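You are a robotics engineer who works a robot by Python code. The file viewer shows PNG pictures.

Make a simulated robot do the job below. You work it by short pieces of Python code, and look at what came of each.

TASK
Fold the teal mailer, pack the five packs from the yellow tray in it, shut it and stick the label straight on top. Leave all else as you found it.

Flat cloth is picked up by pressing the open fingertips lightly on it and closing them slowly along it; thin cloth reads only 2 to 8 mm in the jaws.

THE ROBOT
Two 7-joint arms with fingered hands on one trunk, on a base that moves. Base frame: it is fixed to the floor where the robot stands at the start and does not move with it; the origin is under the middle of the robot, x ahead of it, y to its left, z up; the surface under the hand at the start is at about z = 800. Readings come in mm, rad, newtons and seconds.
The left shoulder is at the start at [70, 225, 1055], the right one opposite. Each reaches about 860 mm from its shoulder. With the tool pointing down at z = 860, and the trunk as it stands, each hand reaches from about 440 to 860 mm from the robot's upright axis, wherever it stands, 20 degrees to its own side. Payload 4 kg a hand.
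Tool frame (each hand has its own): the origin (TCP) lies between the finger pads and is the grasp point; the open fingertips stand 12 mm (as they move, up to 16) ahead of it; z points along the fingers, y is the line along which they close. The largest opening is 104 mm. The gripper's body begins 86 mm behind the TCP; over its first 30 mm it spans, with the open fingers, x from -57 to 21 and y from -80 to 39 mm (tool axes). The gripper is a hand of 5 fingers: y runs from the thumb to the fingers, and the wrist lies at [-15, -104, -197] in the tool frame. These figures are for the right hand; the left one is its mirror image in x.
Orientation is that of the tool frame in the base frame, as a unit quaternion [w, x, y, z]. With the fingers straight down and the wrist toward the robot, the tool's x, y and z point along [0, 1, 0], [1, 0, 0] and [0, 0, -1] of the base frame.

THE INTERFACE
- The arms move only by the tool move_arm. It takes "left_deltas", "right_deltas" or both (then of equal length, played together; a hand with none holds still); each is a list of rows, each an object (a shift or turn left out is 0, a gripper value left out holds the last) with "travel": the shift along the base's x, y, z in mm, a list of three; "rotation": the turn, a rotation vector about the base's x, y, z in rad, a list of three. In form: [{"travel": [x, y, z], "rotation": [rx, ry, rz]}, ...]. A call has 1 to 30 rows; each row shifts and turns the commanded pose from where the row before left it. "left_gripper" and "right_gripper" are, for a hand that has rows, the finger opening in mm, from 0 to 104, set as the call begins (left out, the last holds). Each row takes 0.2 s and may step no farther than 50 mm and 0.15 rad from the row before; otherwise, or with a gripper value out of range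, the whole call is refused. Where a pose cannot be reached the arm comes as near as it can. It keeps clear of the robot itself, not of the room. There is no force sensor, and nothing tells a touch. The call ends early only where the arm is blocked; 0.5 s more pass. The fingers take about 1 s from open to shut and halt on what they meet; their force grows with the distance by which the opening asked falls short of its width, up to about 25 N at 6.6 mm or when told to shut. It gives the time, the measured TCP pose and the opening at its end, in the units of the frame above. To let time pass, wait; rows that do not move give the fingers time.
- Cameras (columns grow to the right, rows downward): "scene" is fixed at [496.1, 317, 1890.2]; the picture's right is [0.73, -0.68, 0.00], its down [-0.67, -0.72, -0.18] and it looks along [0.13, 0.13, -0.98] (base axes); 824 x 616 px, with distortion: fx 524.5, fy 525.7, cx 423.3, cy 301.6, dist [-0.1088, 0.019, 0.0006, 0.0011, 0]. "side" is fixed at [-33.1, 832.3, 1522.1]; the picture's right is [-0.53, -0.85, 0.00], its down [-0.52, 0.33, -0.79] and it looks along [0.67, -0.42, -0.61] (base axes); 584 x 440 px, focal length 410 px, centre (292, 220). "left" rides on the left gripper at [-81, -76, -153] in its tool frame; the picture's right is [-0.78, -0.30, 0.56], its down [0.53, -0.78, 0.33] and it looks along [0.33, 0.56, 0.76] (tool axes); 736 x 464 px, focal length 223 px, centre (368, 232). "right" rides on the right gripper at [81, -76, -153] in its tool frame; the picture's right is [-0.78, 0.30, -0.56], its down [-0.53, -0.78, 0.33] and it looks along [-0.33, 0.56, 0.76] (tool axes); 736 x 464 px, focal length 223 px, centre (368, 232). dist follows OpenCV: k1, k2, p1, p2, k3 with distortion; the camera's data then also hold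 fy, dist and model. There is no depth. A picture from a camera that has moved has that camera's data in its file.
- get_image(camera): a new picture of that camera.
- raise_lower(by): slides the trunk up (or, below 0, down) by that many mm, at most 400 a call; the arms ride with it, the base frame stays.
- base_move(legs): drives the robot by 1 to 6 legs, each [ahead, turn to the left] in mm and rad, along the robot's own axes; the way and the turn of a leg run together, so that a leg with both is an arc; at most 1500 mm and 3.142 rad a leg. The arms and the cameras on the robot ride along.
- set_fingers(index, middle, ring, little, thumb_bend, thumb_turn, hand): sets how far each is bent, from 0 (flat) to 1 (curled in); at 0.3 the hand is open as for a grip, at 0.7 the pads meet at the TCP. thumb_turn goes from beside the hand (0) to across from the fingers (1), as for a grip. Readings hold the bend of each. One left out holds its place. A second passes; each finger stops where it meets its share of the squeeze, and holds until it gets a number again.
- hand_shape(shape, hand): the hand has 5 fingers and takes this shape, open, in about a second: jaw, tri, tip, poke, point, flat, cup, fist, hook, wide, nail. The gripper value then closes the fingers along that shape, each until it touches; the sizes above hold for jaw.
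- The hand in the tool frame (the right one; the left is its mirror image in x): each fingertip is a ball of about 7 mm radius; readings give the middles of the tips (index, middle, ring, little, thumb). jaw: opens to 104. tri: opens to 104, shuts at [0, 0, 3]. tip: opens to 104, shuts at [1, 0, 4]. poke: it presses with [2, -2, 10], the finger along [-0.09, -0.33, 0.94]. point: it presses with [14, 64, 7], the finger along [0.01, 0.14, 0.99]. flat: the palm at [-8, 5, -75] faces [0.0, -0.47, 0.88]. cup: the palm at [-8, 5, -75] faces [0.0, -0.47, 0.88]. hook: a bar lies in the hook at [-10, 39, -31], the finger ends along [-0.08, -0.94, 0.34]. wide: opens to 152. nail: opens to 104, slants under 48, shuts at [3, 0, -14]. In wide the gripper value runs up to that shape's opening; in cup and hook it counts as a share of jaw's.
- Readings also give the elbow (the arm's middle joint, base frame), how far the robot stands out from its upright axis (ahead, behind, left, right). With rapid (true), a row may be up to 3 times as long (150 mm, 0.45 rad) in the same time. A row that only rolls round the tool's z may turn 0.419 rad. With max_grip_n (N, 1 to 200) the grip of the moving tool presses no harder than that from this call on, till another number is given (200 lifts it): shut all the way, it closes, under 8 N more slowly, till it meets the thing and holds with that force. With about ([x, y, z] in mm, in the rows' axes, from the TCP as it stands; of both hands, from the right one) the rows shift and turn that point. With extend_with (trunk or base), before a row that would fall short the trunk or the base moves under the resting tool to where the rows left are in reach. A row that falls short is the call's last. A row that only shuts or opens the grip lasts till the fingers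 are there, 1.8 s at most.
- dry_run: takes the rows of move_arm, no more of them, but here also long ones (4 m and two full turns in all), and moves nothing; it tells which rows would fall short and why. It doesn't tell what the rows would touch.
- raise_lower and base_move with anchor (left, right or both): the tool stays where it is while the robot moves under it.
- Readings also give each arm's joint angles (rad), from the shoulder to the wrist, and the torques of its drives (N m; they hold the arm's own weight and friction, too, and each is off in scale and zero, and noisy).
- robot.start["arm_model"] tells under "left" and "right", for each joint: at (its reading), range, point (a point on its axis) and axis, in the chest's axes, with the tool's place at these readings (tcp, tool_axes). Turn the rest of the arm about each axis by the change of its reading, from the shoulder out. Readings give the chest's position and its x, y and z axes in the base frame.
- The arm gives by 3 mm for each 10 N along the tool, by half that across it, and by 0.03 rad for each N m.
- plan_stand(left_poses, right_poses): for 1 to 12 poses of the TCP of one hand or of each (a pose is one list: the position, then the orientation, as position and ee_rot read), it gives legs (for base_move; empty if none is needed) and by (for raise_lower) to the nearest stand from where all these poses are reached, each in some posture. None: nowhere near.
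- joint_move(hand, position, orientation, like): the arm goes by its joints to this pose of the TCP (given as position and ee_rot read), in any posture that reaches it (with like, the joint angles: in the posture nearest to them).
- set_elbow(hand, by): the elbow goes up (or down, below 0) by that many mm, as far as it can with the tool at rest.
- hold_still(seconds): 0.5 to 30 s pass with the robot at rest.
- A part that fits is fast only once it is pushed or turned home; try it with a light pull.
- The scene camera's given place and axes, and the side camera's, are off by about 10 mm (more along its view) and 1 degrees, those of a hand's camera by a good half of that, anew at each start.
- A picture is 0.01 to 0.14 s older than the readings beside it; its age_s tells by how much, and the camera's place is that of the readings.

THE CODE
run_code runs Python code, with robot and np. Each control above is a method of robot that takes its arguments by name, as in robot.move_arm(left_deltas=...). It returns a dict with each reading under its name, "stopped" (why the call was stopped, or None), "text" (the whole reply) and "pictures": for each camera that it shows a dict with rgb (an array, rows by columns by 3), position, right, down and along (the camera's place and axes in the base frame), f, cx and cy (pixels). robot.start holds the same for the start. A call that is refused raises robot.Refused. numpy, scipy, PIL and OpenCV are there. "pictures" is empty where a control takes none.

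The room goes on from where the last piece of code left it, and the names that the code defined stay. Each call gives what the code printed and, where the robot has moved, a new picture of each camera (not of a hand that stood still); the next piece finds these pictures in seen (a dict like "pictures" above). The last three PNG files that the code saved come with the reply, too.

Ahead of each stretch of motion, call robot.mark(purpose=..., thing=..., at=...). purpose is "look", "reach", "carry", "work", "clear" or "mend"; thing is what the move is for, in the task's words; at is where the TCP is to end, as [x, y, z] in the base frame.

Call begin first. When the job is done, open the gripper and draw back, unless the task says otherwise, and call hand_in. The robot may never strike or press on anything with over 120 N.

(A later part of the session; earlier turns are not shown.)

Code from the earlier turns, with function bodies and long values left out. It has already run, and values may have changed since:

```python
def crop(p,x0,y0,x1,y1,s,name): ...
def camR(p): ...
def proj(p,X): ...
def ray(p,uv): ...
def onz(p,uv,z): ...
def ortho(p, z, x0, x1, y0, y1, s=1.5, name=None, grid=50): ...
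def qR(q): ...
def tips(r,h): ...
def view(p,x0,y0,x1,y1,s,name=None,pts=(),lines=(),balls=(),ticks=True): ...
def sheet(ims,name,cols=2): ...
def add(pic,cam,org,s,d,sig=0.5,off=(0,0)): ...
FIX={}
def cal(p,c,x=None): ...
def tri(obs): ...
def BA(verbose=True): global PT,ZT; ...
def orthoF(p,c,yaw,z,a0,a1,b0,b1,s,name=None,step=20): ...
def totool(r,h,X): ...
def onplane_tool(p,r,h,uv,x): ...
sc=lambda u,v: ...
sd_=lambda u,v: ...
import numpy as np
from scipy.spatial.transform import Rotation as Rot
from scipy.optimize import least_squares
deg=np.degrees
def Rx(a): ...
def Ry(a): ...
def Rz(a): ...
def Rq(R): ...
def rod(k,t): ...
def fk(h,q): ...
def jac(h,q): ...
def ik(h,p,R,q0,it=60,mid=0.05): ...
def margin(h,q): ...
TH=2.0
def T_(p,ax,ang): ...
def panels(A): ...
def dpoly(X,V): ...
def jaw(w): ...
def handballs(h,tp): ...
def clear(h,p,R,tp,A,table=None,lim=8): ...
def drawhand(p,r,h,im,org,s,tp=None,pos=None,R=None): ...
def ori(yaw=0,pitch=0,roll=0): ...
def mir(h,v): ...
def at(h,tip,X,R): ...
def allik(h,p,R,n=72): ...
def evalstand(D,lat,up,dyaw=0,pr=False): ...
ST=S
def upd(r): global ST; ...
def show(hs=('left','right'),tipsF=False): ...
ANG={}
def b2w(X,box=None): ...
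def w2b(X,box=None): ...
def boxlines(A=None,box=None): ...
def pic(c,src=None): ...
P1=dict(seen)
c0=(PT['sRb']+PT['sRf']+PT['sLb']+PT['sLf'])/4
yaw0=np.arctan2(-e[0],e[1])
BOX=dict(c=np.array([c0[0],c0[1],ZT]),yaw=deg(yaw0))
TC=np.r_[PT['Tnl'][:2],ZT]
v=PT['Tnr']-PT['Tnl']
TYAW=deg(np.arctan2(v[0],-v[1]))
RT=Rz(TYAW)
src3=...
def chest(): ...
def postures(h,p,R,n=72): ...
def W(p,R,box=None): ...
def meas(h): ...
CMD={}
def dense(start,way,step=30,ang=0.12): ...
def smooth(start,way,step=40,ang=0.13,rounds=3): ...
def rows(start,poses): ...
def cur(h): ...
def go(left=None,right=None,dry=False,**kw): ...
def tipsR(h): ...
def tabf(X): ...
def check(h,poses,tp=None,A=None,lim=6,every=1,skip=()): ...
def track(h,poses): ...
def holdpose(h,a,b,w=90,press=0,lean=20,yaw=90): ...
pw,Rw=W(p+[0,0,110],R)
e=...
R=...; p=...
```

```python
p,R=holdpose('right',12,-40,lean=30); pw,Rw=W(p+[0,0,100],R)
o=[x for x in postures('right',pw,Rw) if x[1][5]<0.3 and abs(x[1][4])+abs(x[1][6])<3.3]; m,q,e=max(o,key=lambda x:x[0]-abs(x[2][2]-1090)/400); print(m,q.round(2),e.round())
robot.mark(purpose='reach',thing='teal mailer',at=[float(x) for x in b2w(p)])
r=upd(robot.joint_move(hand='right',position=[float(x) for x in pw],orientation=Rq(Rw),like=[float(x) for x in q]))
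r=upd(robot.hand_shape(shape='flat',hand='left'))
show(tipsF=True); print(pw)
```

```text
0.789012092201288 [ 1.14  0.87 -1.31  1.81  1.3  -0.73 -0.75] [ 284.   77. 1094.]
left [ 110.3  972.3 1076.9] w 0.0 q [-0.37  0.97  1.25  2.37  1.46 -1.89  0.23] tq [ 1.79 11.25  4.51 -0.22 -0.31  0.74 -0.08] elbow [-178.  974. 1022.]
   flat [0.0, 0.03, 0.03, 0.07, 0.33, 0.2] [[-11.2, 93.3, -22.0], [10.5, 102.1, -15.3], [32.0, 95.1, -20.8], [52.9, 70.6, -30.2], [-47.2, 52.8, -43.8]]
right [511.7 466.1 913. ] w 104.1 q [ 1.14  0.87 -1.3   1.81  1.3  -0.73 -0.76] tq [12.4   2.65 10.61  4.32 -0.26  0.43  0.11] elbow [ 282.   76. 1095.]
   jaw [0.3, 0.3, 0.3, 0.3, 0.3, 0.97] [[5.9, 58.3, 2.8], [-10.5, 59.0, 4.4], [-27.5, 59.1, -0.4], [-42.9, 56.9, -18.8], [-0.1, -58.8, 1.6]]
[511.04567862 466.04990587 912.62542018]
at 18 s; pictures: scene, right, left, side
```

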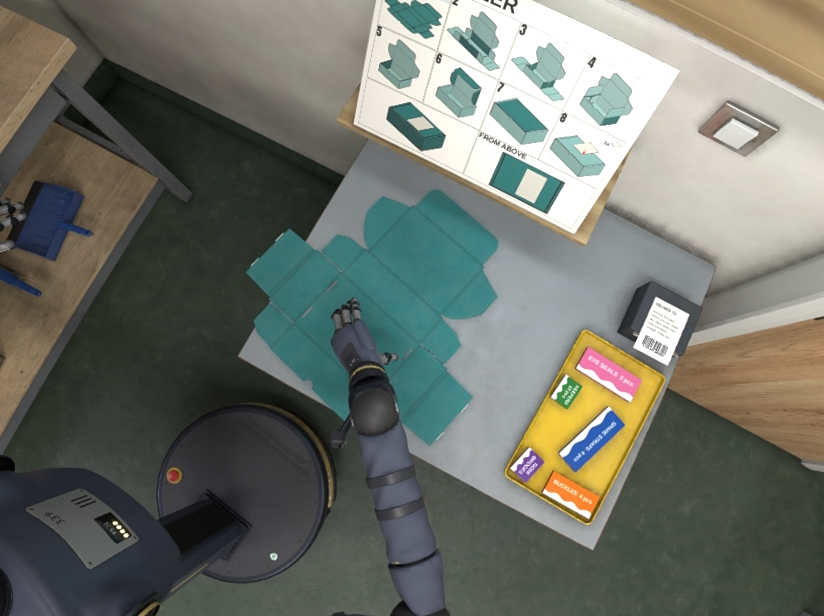

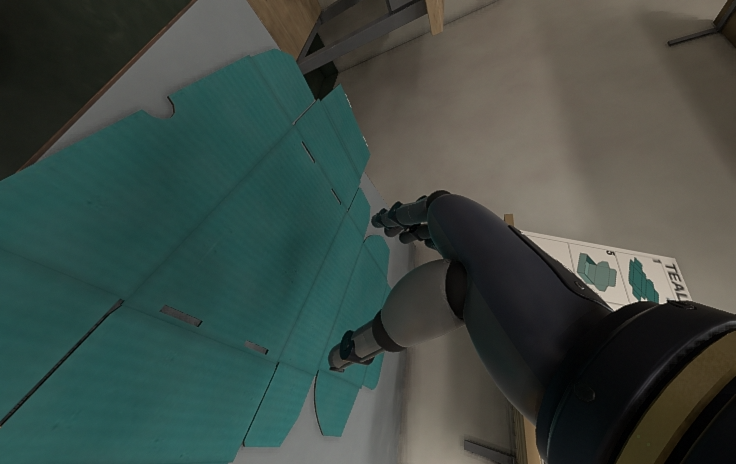

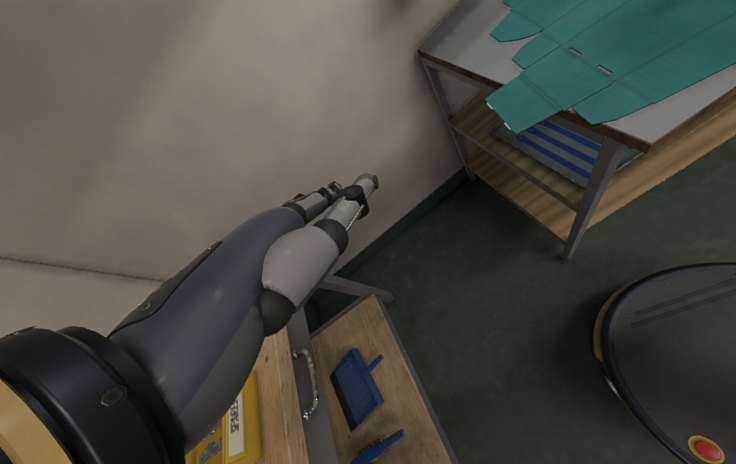

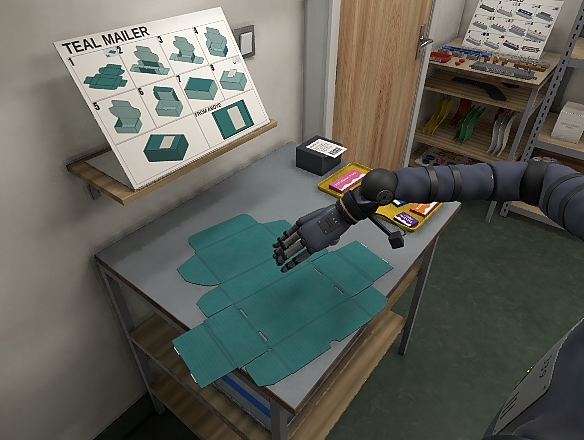

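```python
CMD['right']=(pw,Rw); tq0=np.array(ST['right_joint torques'])
p,R=holdpose('right',12,-40,lean=30,press=3.5)
path=dense(cur('right'),[W(p+[0,0,40],R)+(30,),W(p+[0,0,12],R)+(15,),W(p,R)+(4,)])
r=go(right=path,right_gripper=90); show(['right'],True)
print(w2b(tips(ST,'right')).round(1))
def force(h,dt):
    c,Rc=chest(); _,_,J,_=jac(h,np.array(ST[h+'_joint angles'])); return Rc@np.linalg.lstsq(J[:3].T/1000,-np.array(dt),rcond=None)[0]
print(force('right',np.array(ST['right_joint torques'])-tq0).round(1))
```

```text
right off target [-0.1 -0.3  5.5] turn [ 0.001 -0.005  0.001] w 89.0
right [510.9 465.7 814.6] w 89.0 q [ 0.97  0.81 -1.35  1.66  1.23 -0.56 -0.85] tq [ 9.88  3.6   5.78  2.84 -0.28 -0.19  0.13] elbow [ 274.   90. 1052.]
   jaw [0.36, 0.35, 0.36, 0.36, 0.36, 0.99] [[5.5, 51.1, 3.3], [-11.0, 51.8, 4.1], [-27.4, 52.6, 0.0], [-42.8, 52.8, -17.0], [-0.7, -53.7, 2.4]]
[[  7.6  10.9  11. ]
 [ 22.2  11.6  18.7]
 [ 34.3  12.2  30.5]
 [ 39.   11.7  53. ]
 [ 14.8 -93.9  11.1]]
[-0.   0.8  7.3]
at 20 s; pictures: scene, right, side
```

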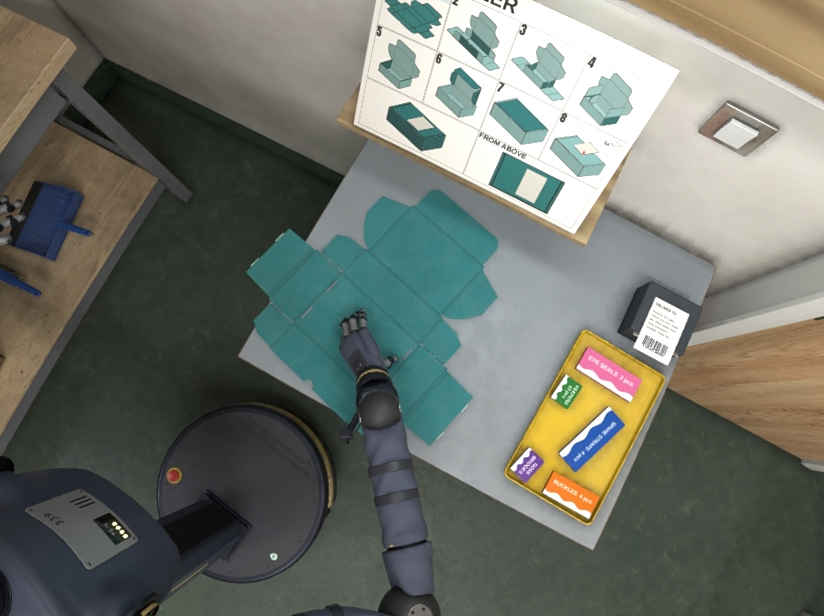

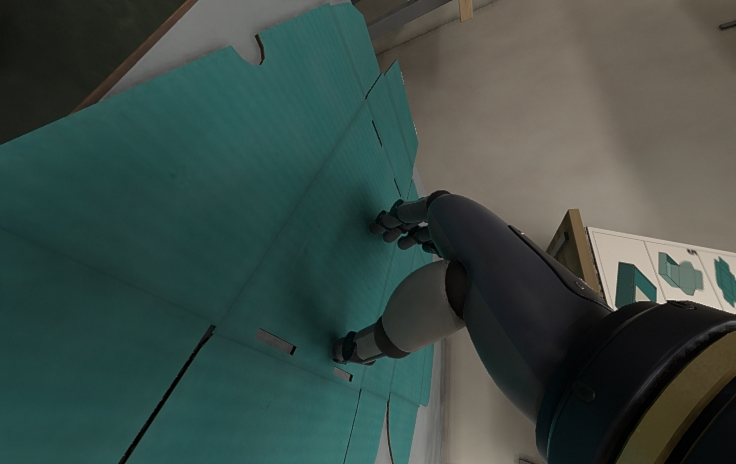

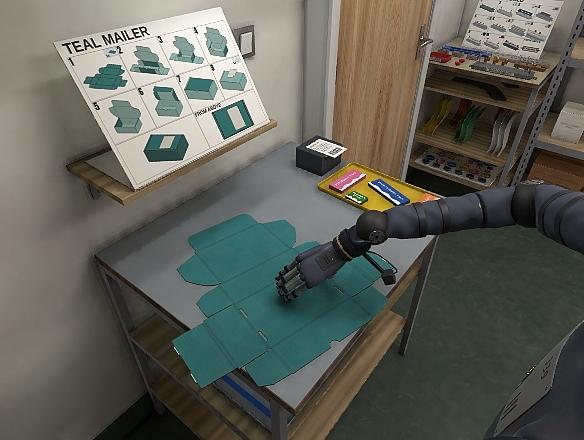

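```python
BOX0=dict(BOX); BOXA=dict(c=TC+RT@np.array([46,-78,0]),yaw=TYAW)
ph,Rh=holdpose('right',12,-40,lean=30,press=2.0)
path=[]
n=12
for k in range(1,n+1):
    t=k/n; t=t*t*(3-2*t)*.6+t*.4
    path.append(W(ph,Rh,dict(c=BOX0['c']*(1-t)+BOXA['c']*t,yaw=BOX0['yaw']*(1-t)+BOXA['yaw']*t)))
track('right',path)
robot.mark(purpose='carry',thing='teal mailer',at=[float(x) for x in path[-1][0]])
r=go(right=path); show(['right'],True)
BOX=dict(BOXA)
```

```text
right end q [ 0.84  0.73 -1.35  1.96  0.95 -0.67 -0.7 ] least margin 0.56 elbow [ 263.  108. 1015.]
right off target [1.2 1.4 3.6] turn [ 0.001 -0.002 -0.005] w 89.6
right [375.6 544.5 814.2] w 89.6 q [ 0.88  0.74 -1.38  1.96  0.93 -0.66 -0.66] tq [ 8.64  1.97  4.79  5.39  0.06 -0.08  0.13] elbow [ 270.  108. 1020.]
   jaw [0.36, 0.36, 0.36, 0.36, 0.35, 0.99] [[4.1, 50.0, 3.9], [-11.4, 51.0, 3.8], [-27.4, 52.6, 0.0], [-42.8, 52.8, -17.0], [-2.6, -54.2, 2.7]]
at 23 s; pictures: scene, right, side
```

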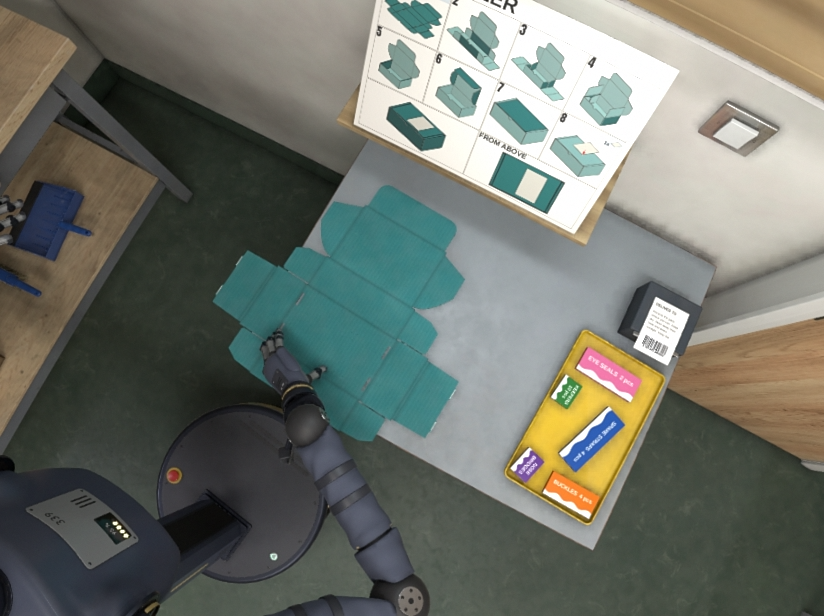

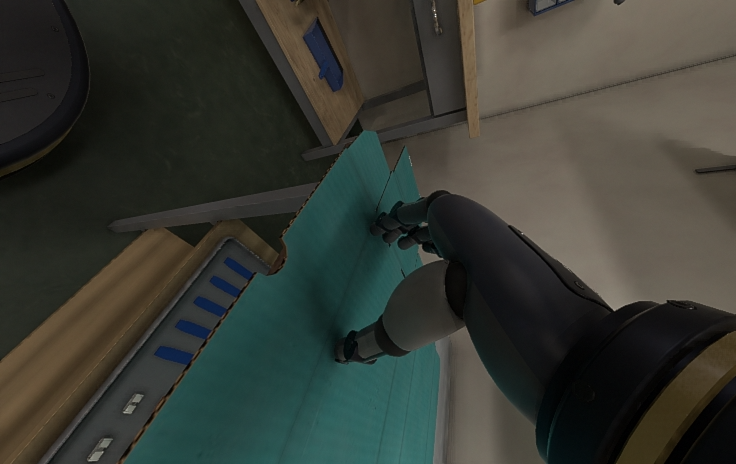

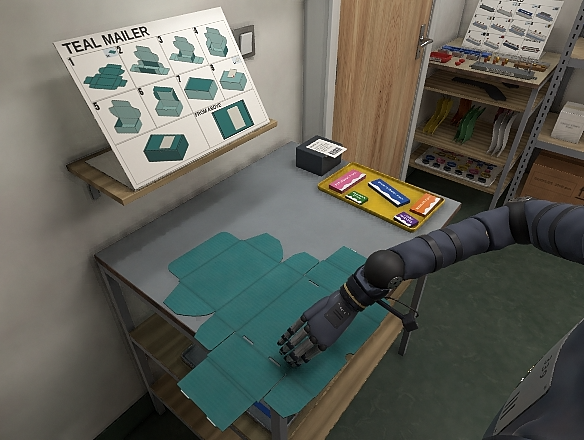

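```python
view(pic('scene'),160,150,460,460,4,'a.png',lines=boxlines())
view(pic('right'),0,0,460,464,3,'b.png',lines=boxlines())
seen['left']=robot.get_image(camera='left')['pictures']['left']
view(pic('left'),400,0,736,260,4,'c.png',lines=boxlines())
```

```text
at 23 s; pictures: a.png, b.png, c.png
```

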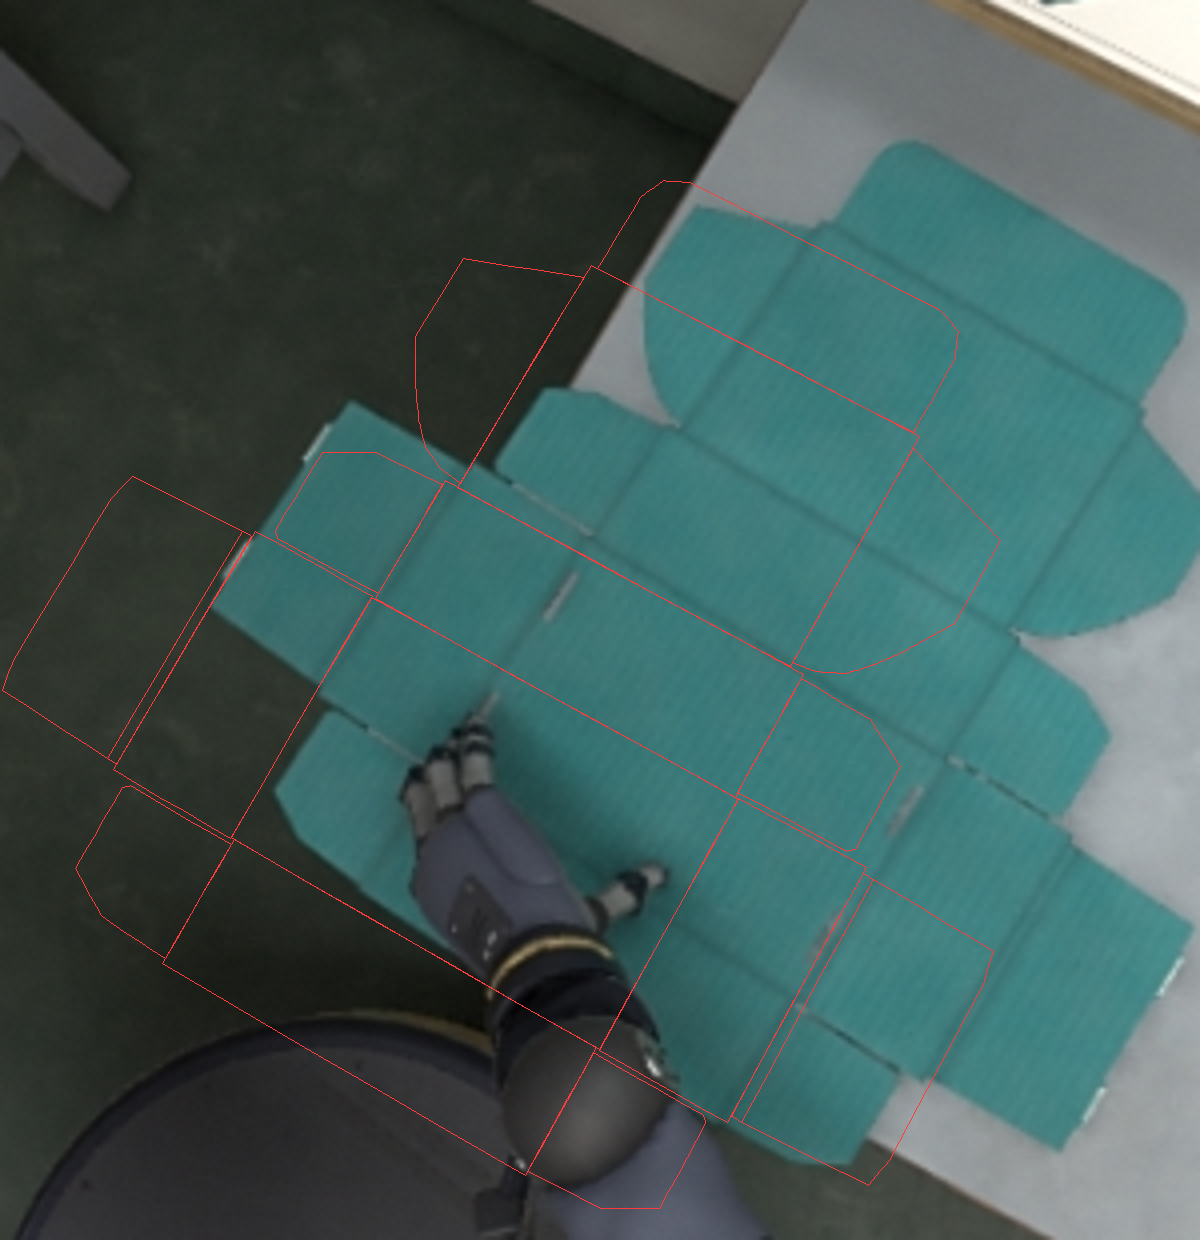

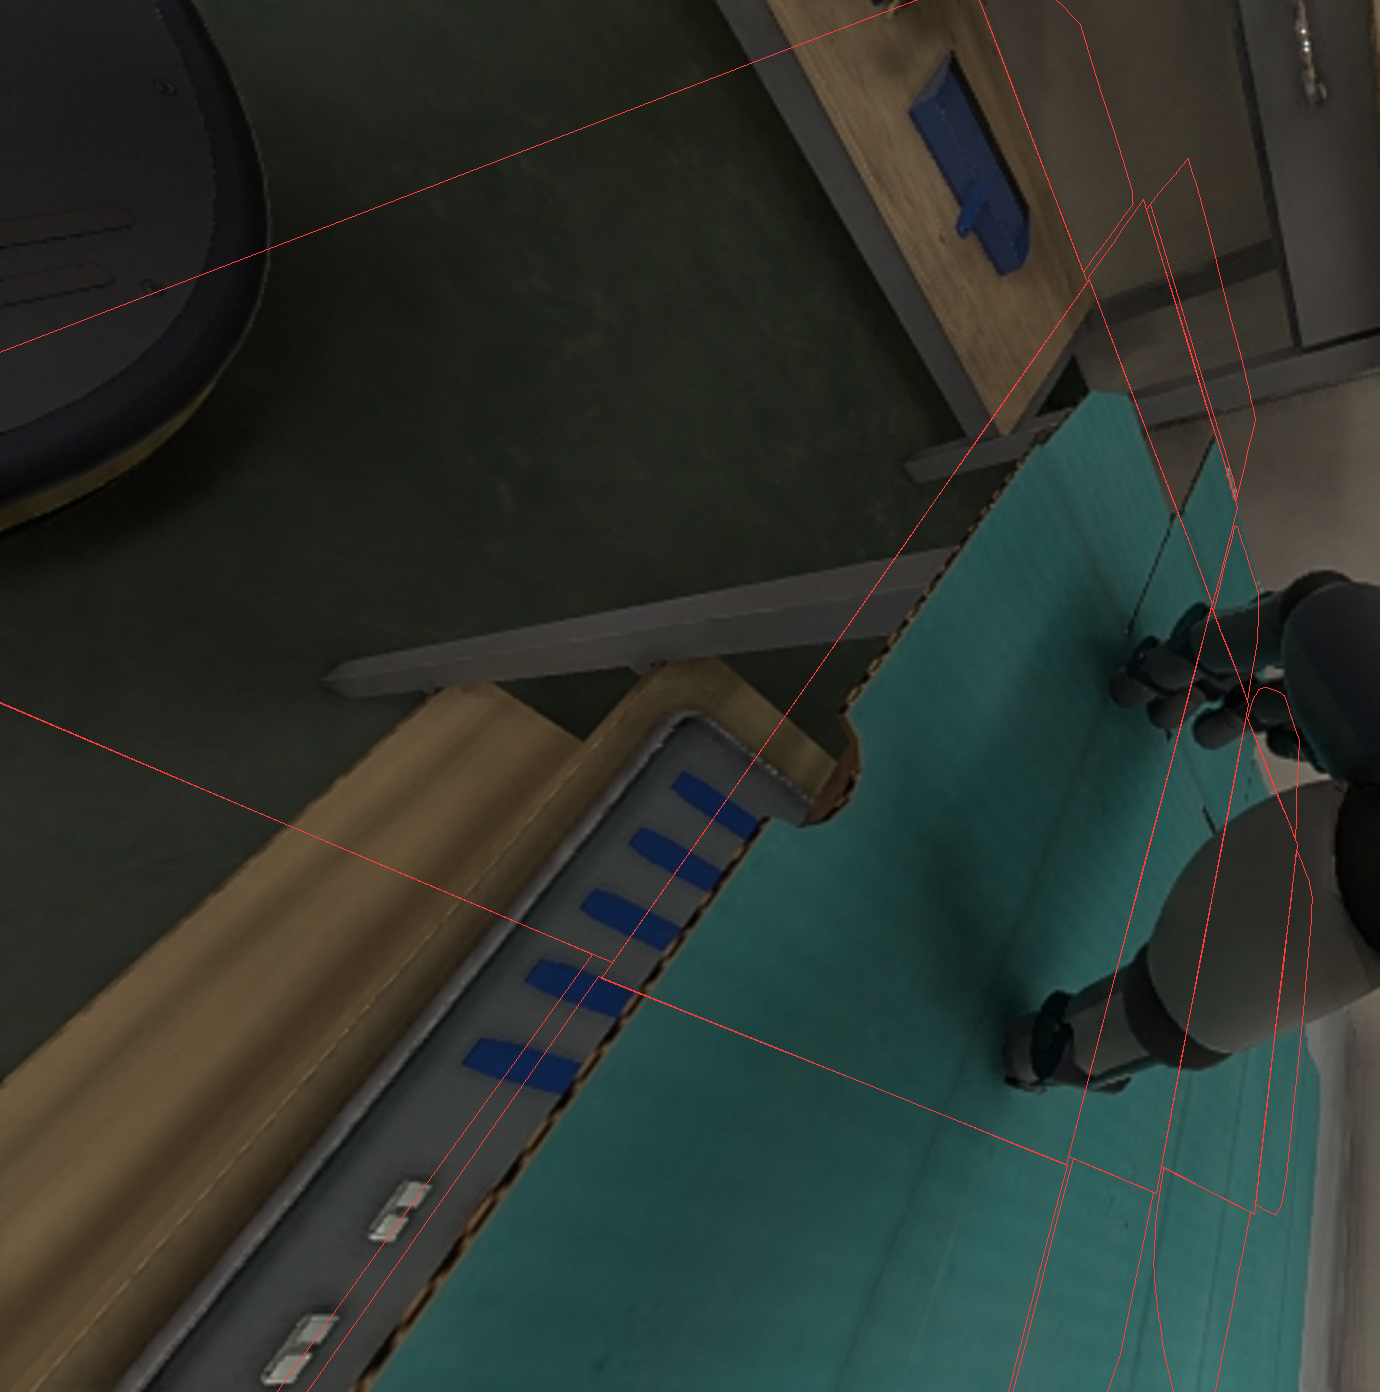

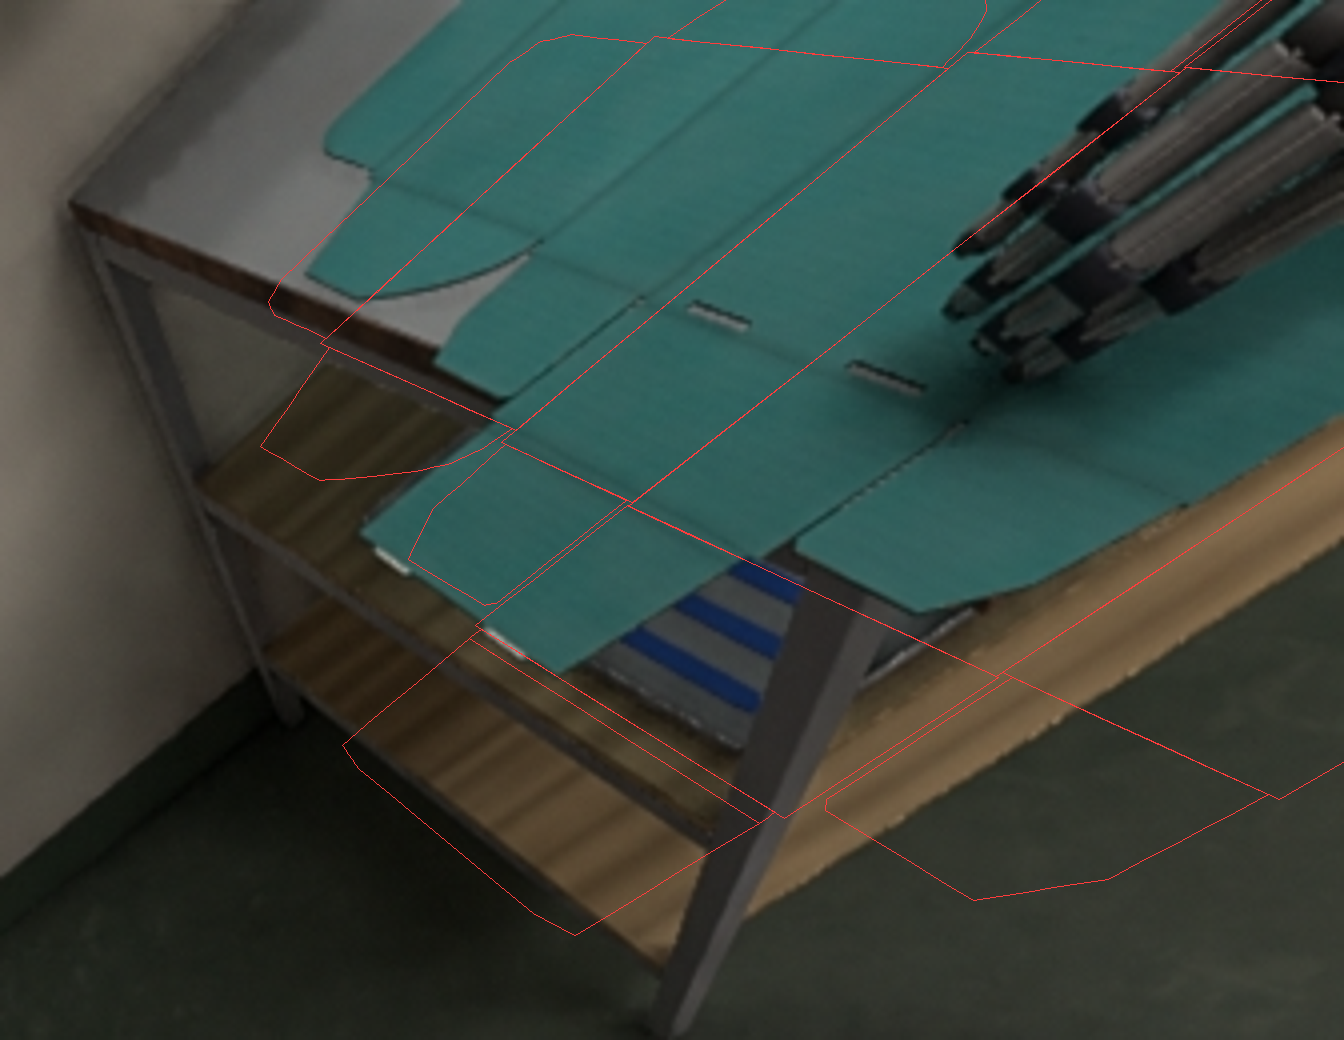

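```python
src4=r'''
def frames(A):
    g=lambda k:A.get(k,0); z=TH/2; M={'floor':np.eye(4)}
    M['F']=T_((-72,0,z),(0,1,0),g('F')); M['B']=T_((72,0,z),(0,-1,0),g('B')); M['lid']=M['B']@T_((144.5,0,z),(0,-1,0),g('lid')); M['tuck']=M['lid']@T_((284.5,0,z),(0,-1,0),g('tuck'))
    for s,n in((1,'L'),(-1,'R')):
        M['eF'+n]=M['F']@T_((0,110*s,z),(s,0,0),g('eF'+n)); M['eB'+n]=M['B']@T_((0,110*s,z),(s,0,0),g('eB'+n)); M['d'+n]=M['lid']@T_((0,102*s,z),(s,0,0),g('d'+n))
        M['o'+n]=T_((0,112*s,z),(s,0,0),g('o'+n)); M['s'+n]=M['o'+n]@T_((0,187*s,z),(s,0,0),g('s'+n)); M['i'+n]=M['s'+n]@T_((0,193*s,z),(s,0,0),g('i'+n))
    return M
def pp(n,a,b,A=None,off=0):
    """a point of panel n given in the flat blank; off: above (inner side) the panel's middle plane"""
    return (frames(ANG if A is None else A)[n]@np.array([a,b,TH/2+off,1]))[:3]
def fitbox(obs,free=(),pose=True,keep=True):
    """obs: (picture,org,scale,[(panel,a,b,u,v),...])"""
    global BOX
    def unpack(x): return (dict(c=np.r_[x[:2],BOX['c'][2]],yaw=x[2]) if pose else BOX),{**ANG,**dict(zip(free,x[3:]))}
    x0=np.r_[BOX['c'][:2],BOX['yaw'],[ANG.get(k,0) for k in free]]
    def res(x):
        b,A=unpack(x); M=frames(A); r=[]
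        for p,org,s,L in obs:
            X=np.array([(M[n]@np.array([a,bb,TH/2,1]))[:3] for n,a,bb,u,v in L]); r.append((proj(p,b2w(X,b))-(np.array([l[3:] for l in L])/s+org)).ravel())
        return np.r_[np.concatenate(r),(x-x0)*1e-3]
    s=least_squares(res,x0,loss='soft_l1'); b,A=unpack(s.x)
    print('fit',np.round(b['c'],1),round(b['yaw'],2),'table p,q',np.round(((b['c']-TC)@RT)[:2]*[1,-1],1),{k:round(float(A[k]),1) for k in free},'res',np.round(np.linalg.norm(s.fun[:-len(x0)].reshape(-1,2),axis=1),1))
    if keep: BOX=b; ANG.update(A)
'''
open('lib.py','a').write(src4); exec(src4)
fitbox([(pic('scene'),(160,150),4,[('floor',38,106.7,560,597),('floor',38,-106.7,906,811),('iL',66,264,351,400),('iL',-66,264,210,606),('iR',66,-264,1193,928),('iR',-66,-264,1061,1150),('dL',255,166.5,696,206),('eFL',-126,177.5,275,790),('eBR',126,-177.5,1111,735)]),
        (pic('left'),(400,0),4,[('floor',38,106.7,719,316),('floor',-38,106.7,887,378)])])
print(w2b(tips(ST,'right')).round(1))
view(pic('right'),315,205,435,385,7,'a.png',balls=tips(ST,'right'))
view(pic('right'),130,220,300,464,5,'b.png',lines=[b2w([(-144.5,100,z),(-144.5,-100,z)]) for z in(0,2,4)])
view(pic('left'),600,0,736,110,9,'c.png',balls=tips(ST,'right'))
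```

```text
fit [448.4 526.1 799.8] 16.16 table p,q [121.9 159. ] {} res [0.5 0.6 0.3 0.3 0.8 0.6 0.4 0.4 0.5 0.1 0.2]
[[-70.3  87.8  10.8]
 [-57.   89.6  18.7]
 [-45.2  91.7  30.1]
 [-40.4  91.4  52.5]
 [-57.  -15.7  11.4]]
at 23 s; pictures: a.png, b.png, c.png
```

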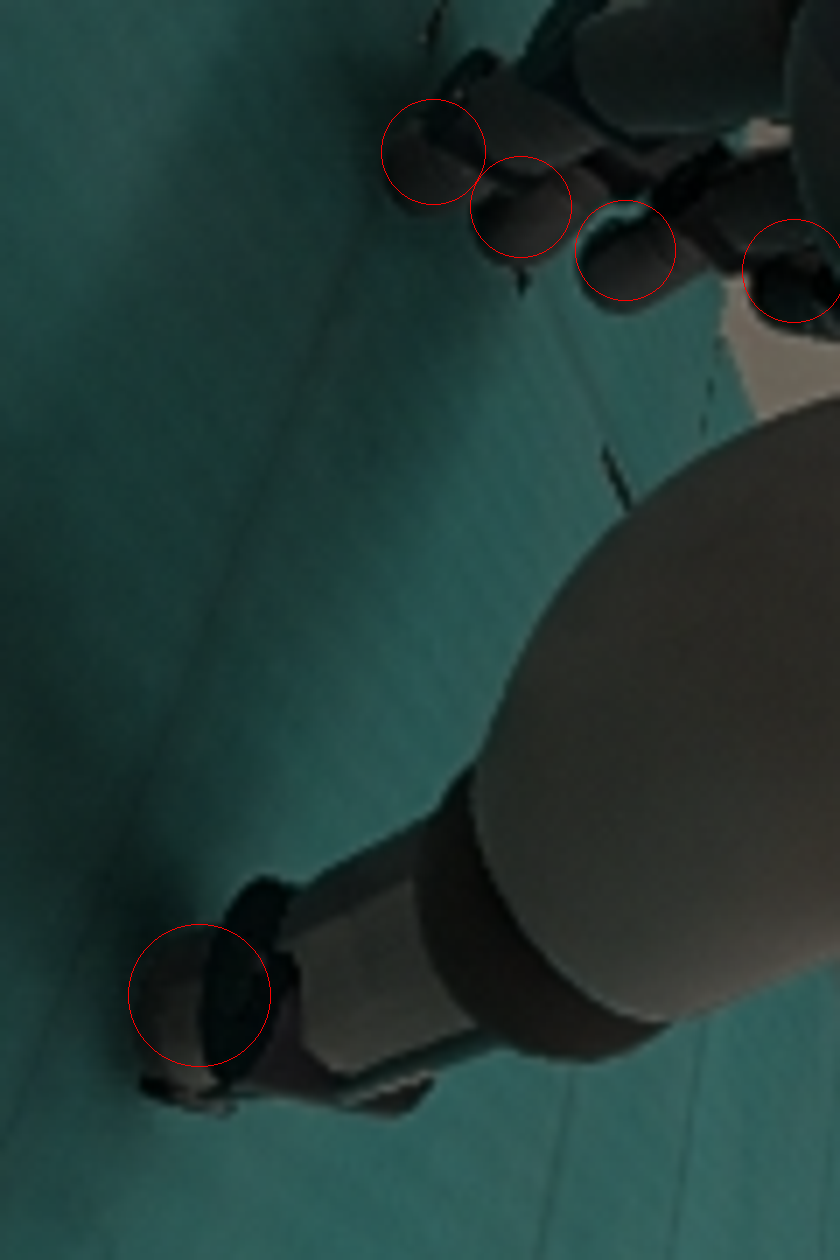

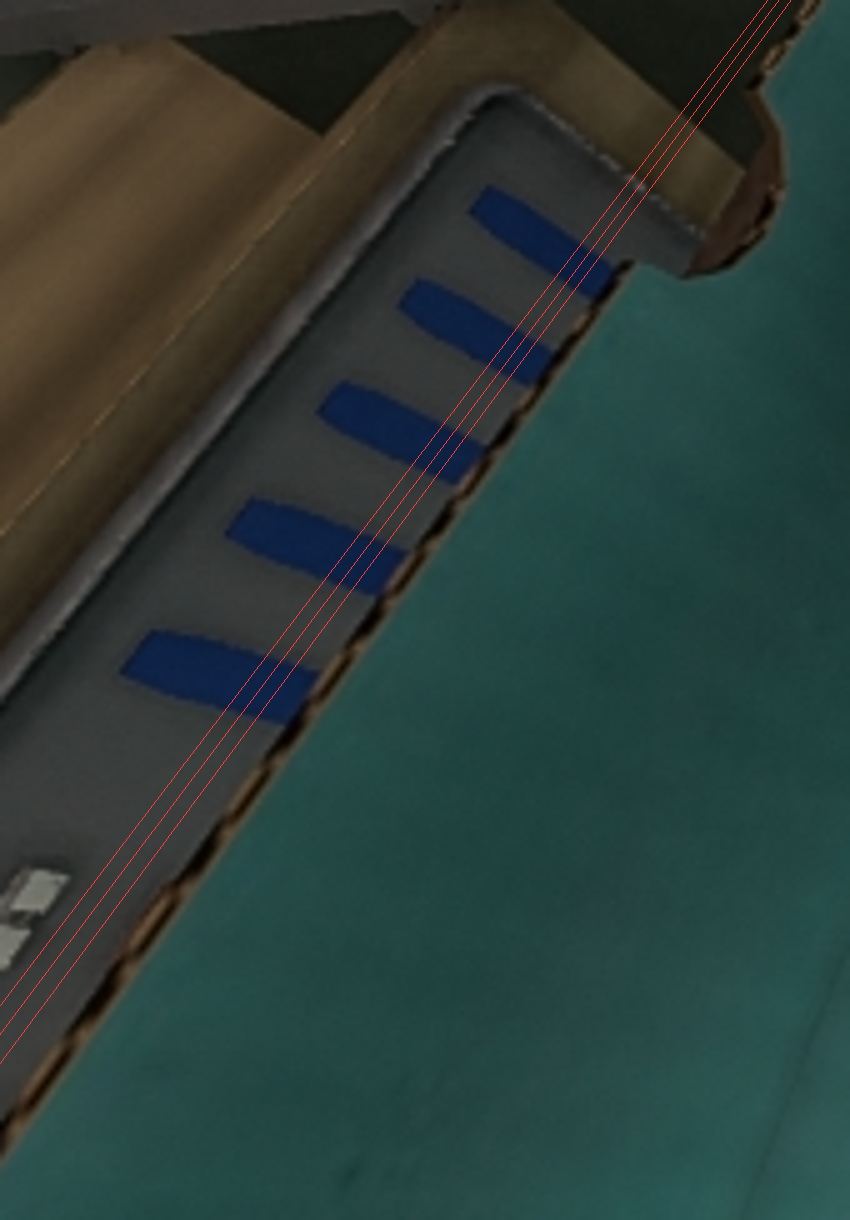

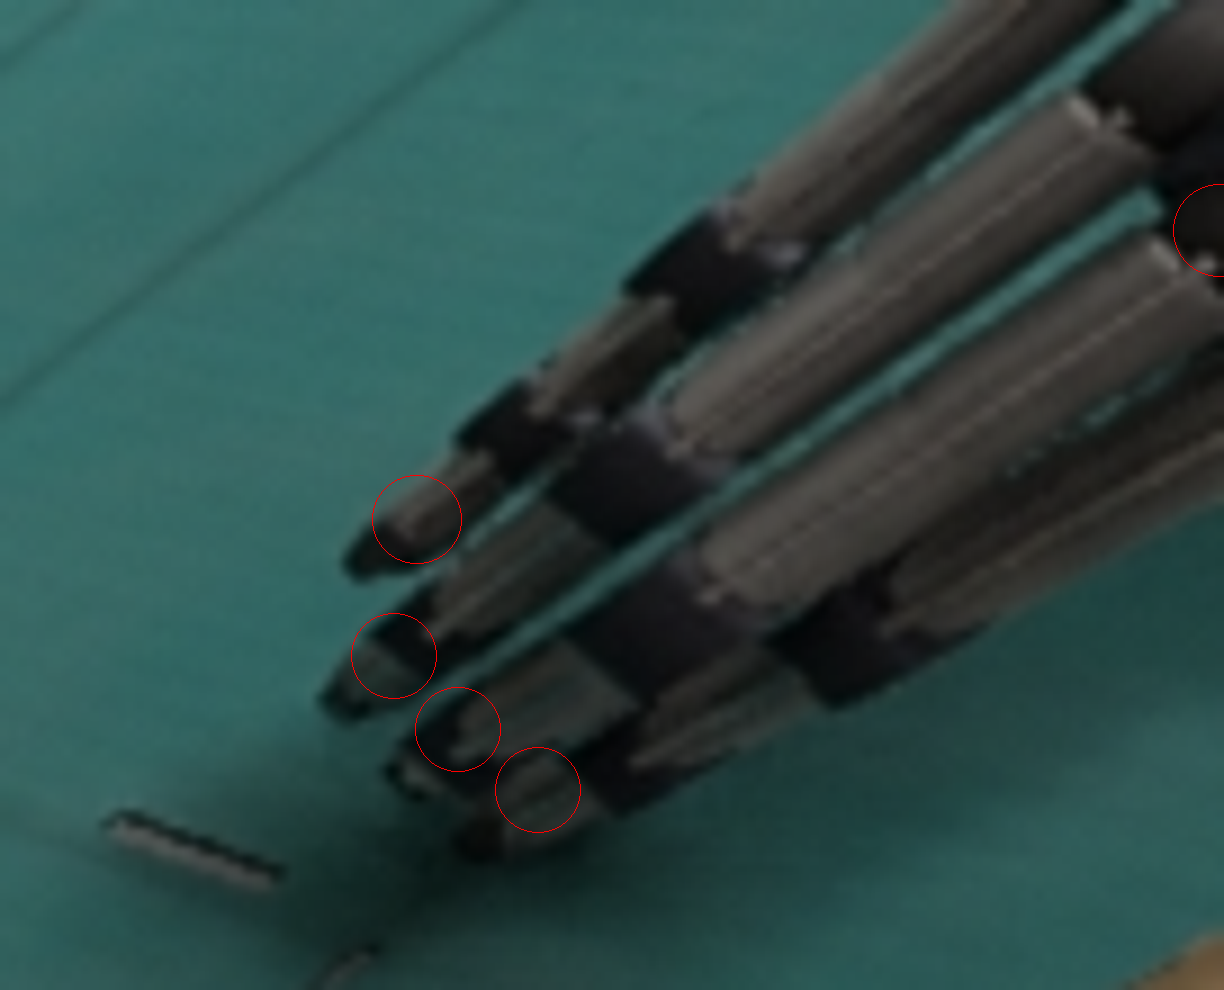

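```python
pw,Rw=W(np.array([12,-55,28]),ori(90,0,-16))
robot.mark(purpose='mend',thing='teal mailer',at=[float(x) for x in pw])
p0,Ra=cur('right')
path=smooth(cur('right'),[(p0+[0,0,25],Ra),(pw,Rw)],step=35)
r=go(right=path)
r=upd(robot.hand_shape(shape='wide',hand='right')); show(['right'],True)
print(w2b(tips(ST,'right')).round(1))
```

```text
right off target [-0.4  0.7  1.2] turn [0.003 0.002 0.   ] w 91.3
right [474.9 477.4 828.6] w 148.8 q [ 1.06  0.74 -1.33  1.6   1.59 -0.86 -1.08] tq [1.311e+01 3.230e+00 1.002e+01 4.880e+00 1.000e-02 2.500e-01 9.000e-02] elbow [ 292.  113. 1059.]
   wide [0.15, 0.18, 0.17, 0.04, 0.0, 1.0] [[6.6, 82.4, -13.4], [-10.3, 79.7, -11.1], [-28.4, 78.9, -13.3], [-44.7, 73.7, -33.7], [-0.6, -81.8, -14.2]]
[[   1.8   28.2   40.1]
 [  18.7   25.5   42.5]
 [  35.5   24.7   49.6]
 [  45.6   19.4   73.7]
 [   8.6 -136.    42.4]]
at 26 s; pictures: scene, right, side
```

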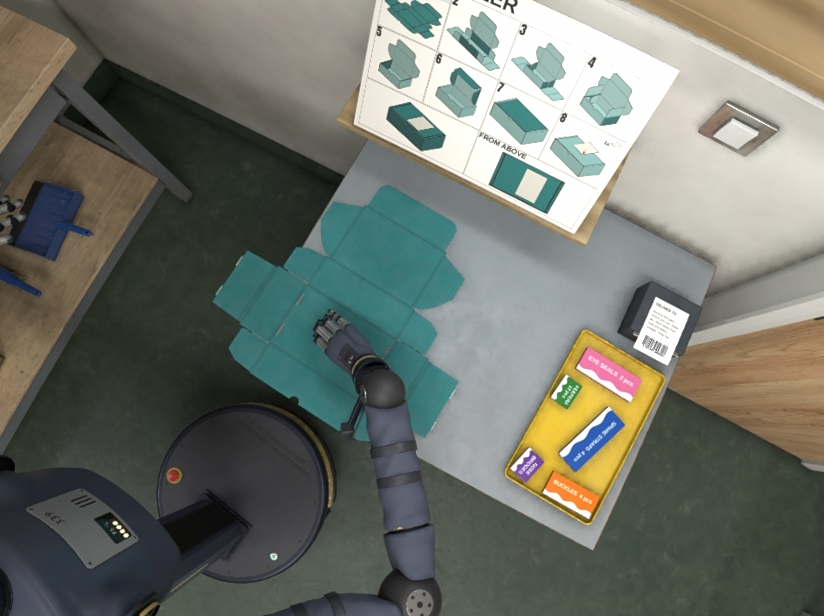

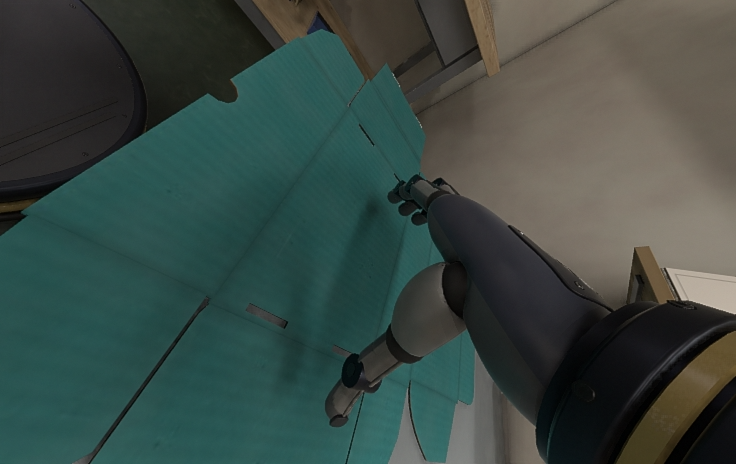

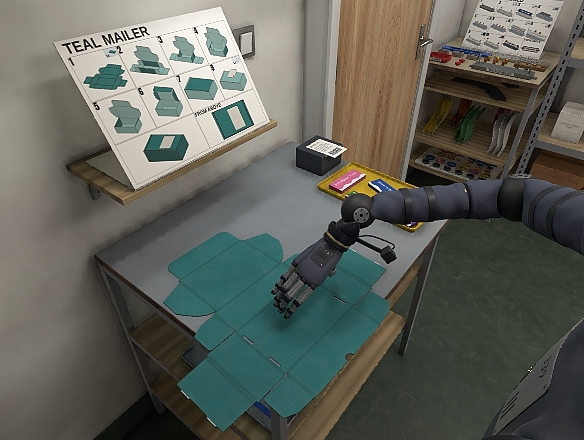

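```python
WIDE=tipsR('right')
def hold2(h,tp,a,b,press=0,lean=16,yaw=90):
    """index (or the lowest finger) and thumb on the floor; a,b: the middle between index and thumb"""
    s=1 if h=='right' else -1; best=None; T=np.array([mir(h,t) for t in tp])
    for pit in np.arange(-12,12,.1):
        R=ori(yaw*s,pit,-lean*s); X=T@R.T; e=abs(X[:4,2].min()-X[4,2])
        if best is None or e<best[0]: best=(e,R,X)
    X=best[2]; m=(X[0]+X[4])/2
    return np.array([a-m[0],b-m[1],TH+7-X[4,2]-press]),best[1]
ph,Rh=hold2('right',WIDE,8,-62,press=3.0); print((ph+WIDE@Rh.T).round(1))
BOX1=dict(BOX)
def lerpbox(A,B,t): return dict(c=A['c']*(1-t)+B['c']*t,yaw=A['yaw']*(1-t)+B['yaw']*t)
path=dense(cur('right'),[W(ph+[0,0,10],Rh)+(15,),W(ph,Rh)+(5,),W(ph,Rh)]+[W(ph,Rh,lerpbox(BOX1,BOXA,t)) for t in(.05,.14,.25,.35)])
robot.mark(purpose='carry',thing='teal mailer',at=[float(x) for x in W(ph,Rh,BOXA)[0]])
r=go(right=path); show(['right'],True)
BOX=lerpbox(BOX1,BOXA,.35); print(w2b(tips(ST,'right')).round(1))
```

```text
[[   4.3   20.1    6. ]
 [  21.1   17.4    8.4]
 [  37.9   16.6   15.5]
 [  48.    11.    39.5]
 [  11.7 -144.1    6. ]]
right off target [ 1.2 -2.1  1.1] turn [-0.004 -0.004 -0.003] w 152.1
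right [447.6 486.9 794.5] w 152.1 q [ 1.    0.74 -1.37  1.63  1.54 -0.78 -1.07] tq [10.39  1.92  7.15  5.03  0.16 -0.05  0.15] elbow [ 286.  112. 1047.]
   wide [0.14, 0.16, 0.13, 0.0, 0.0, 1.0] [[5.0, 81.9, -15.3], [-11.2, 82.8, -13.1], [-28.7, 84.8, -17.3], [-45.4, 77.5, -37.5], [-2.5, -84.2, -14.7]]
[[   6.    17.3    8.9]
 [  22.1   18.2   11.3]
 [  37.8   20.2   20.3]
 [  48.2   12.6   44.2]
 [  13.7 -148.8    8.6]]
at 28 s; pictures: scene, right, side
```

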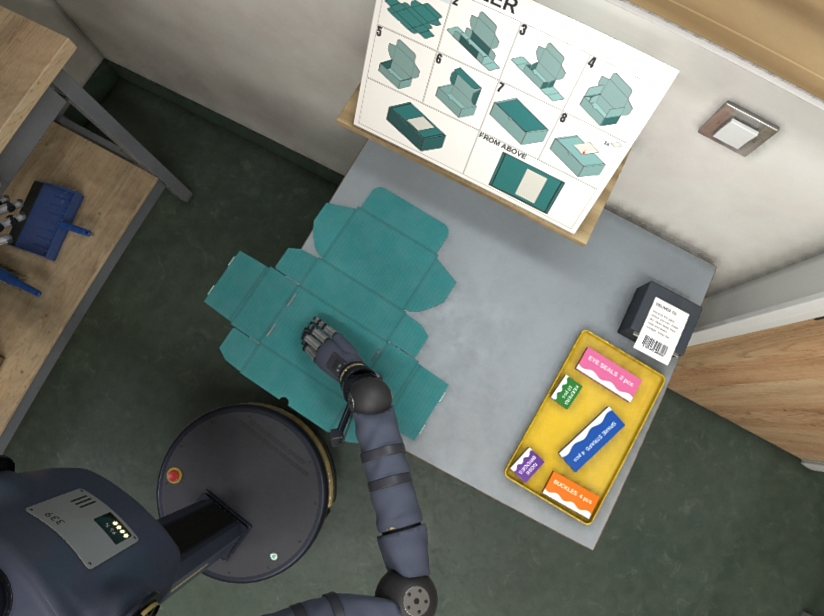

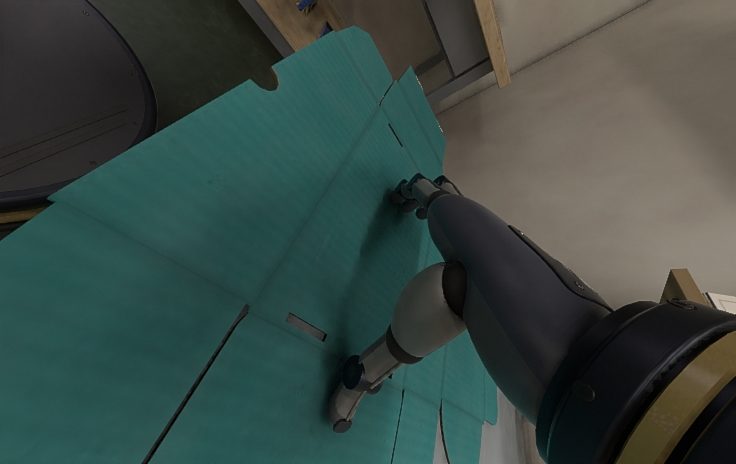

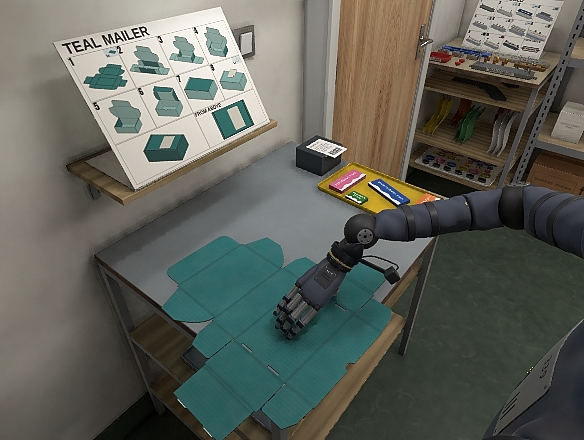

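```python
view(pic('scene'),160,150,480,460,4,'a.png',lines=boxlines())
```

```text
at 28 s; pictures: a.png
```

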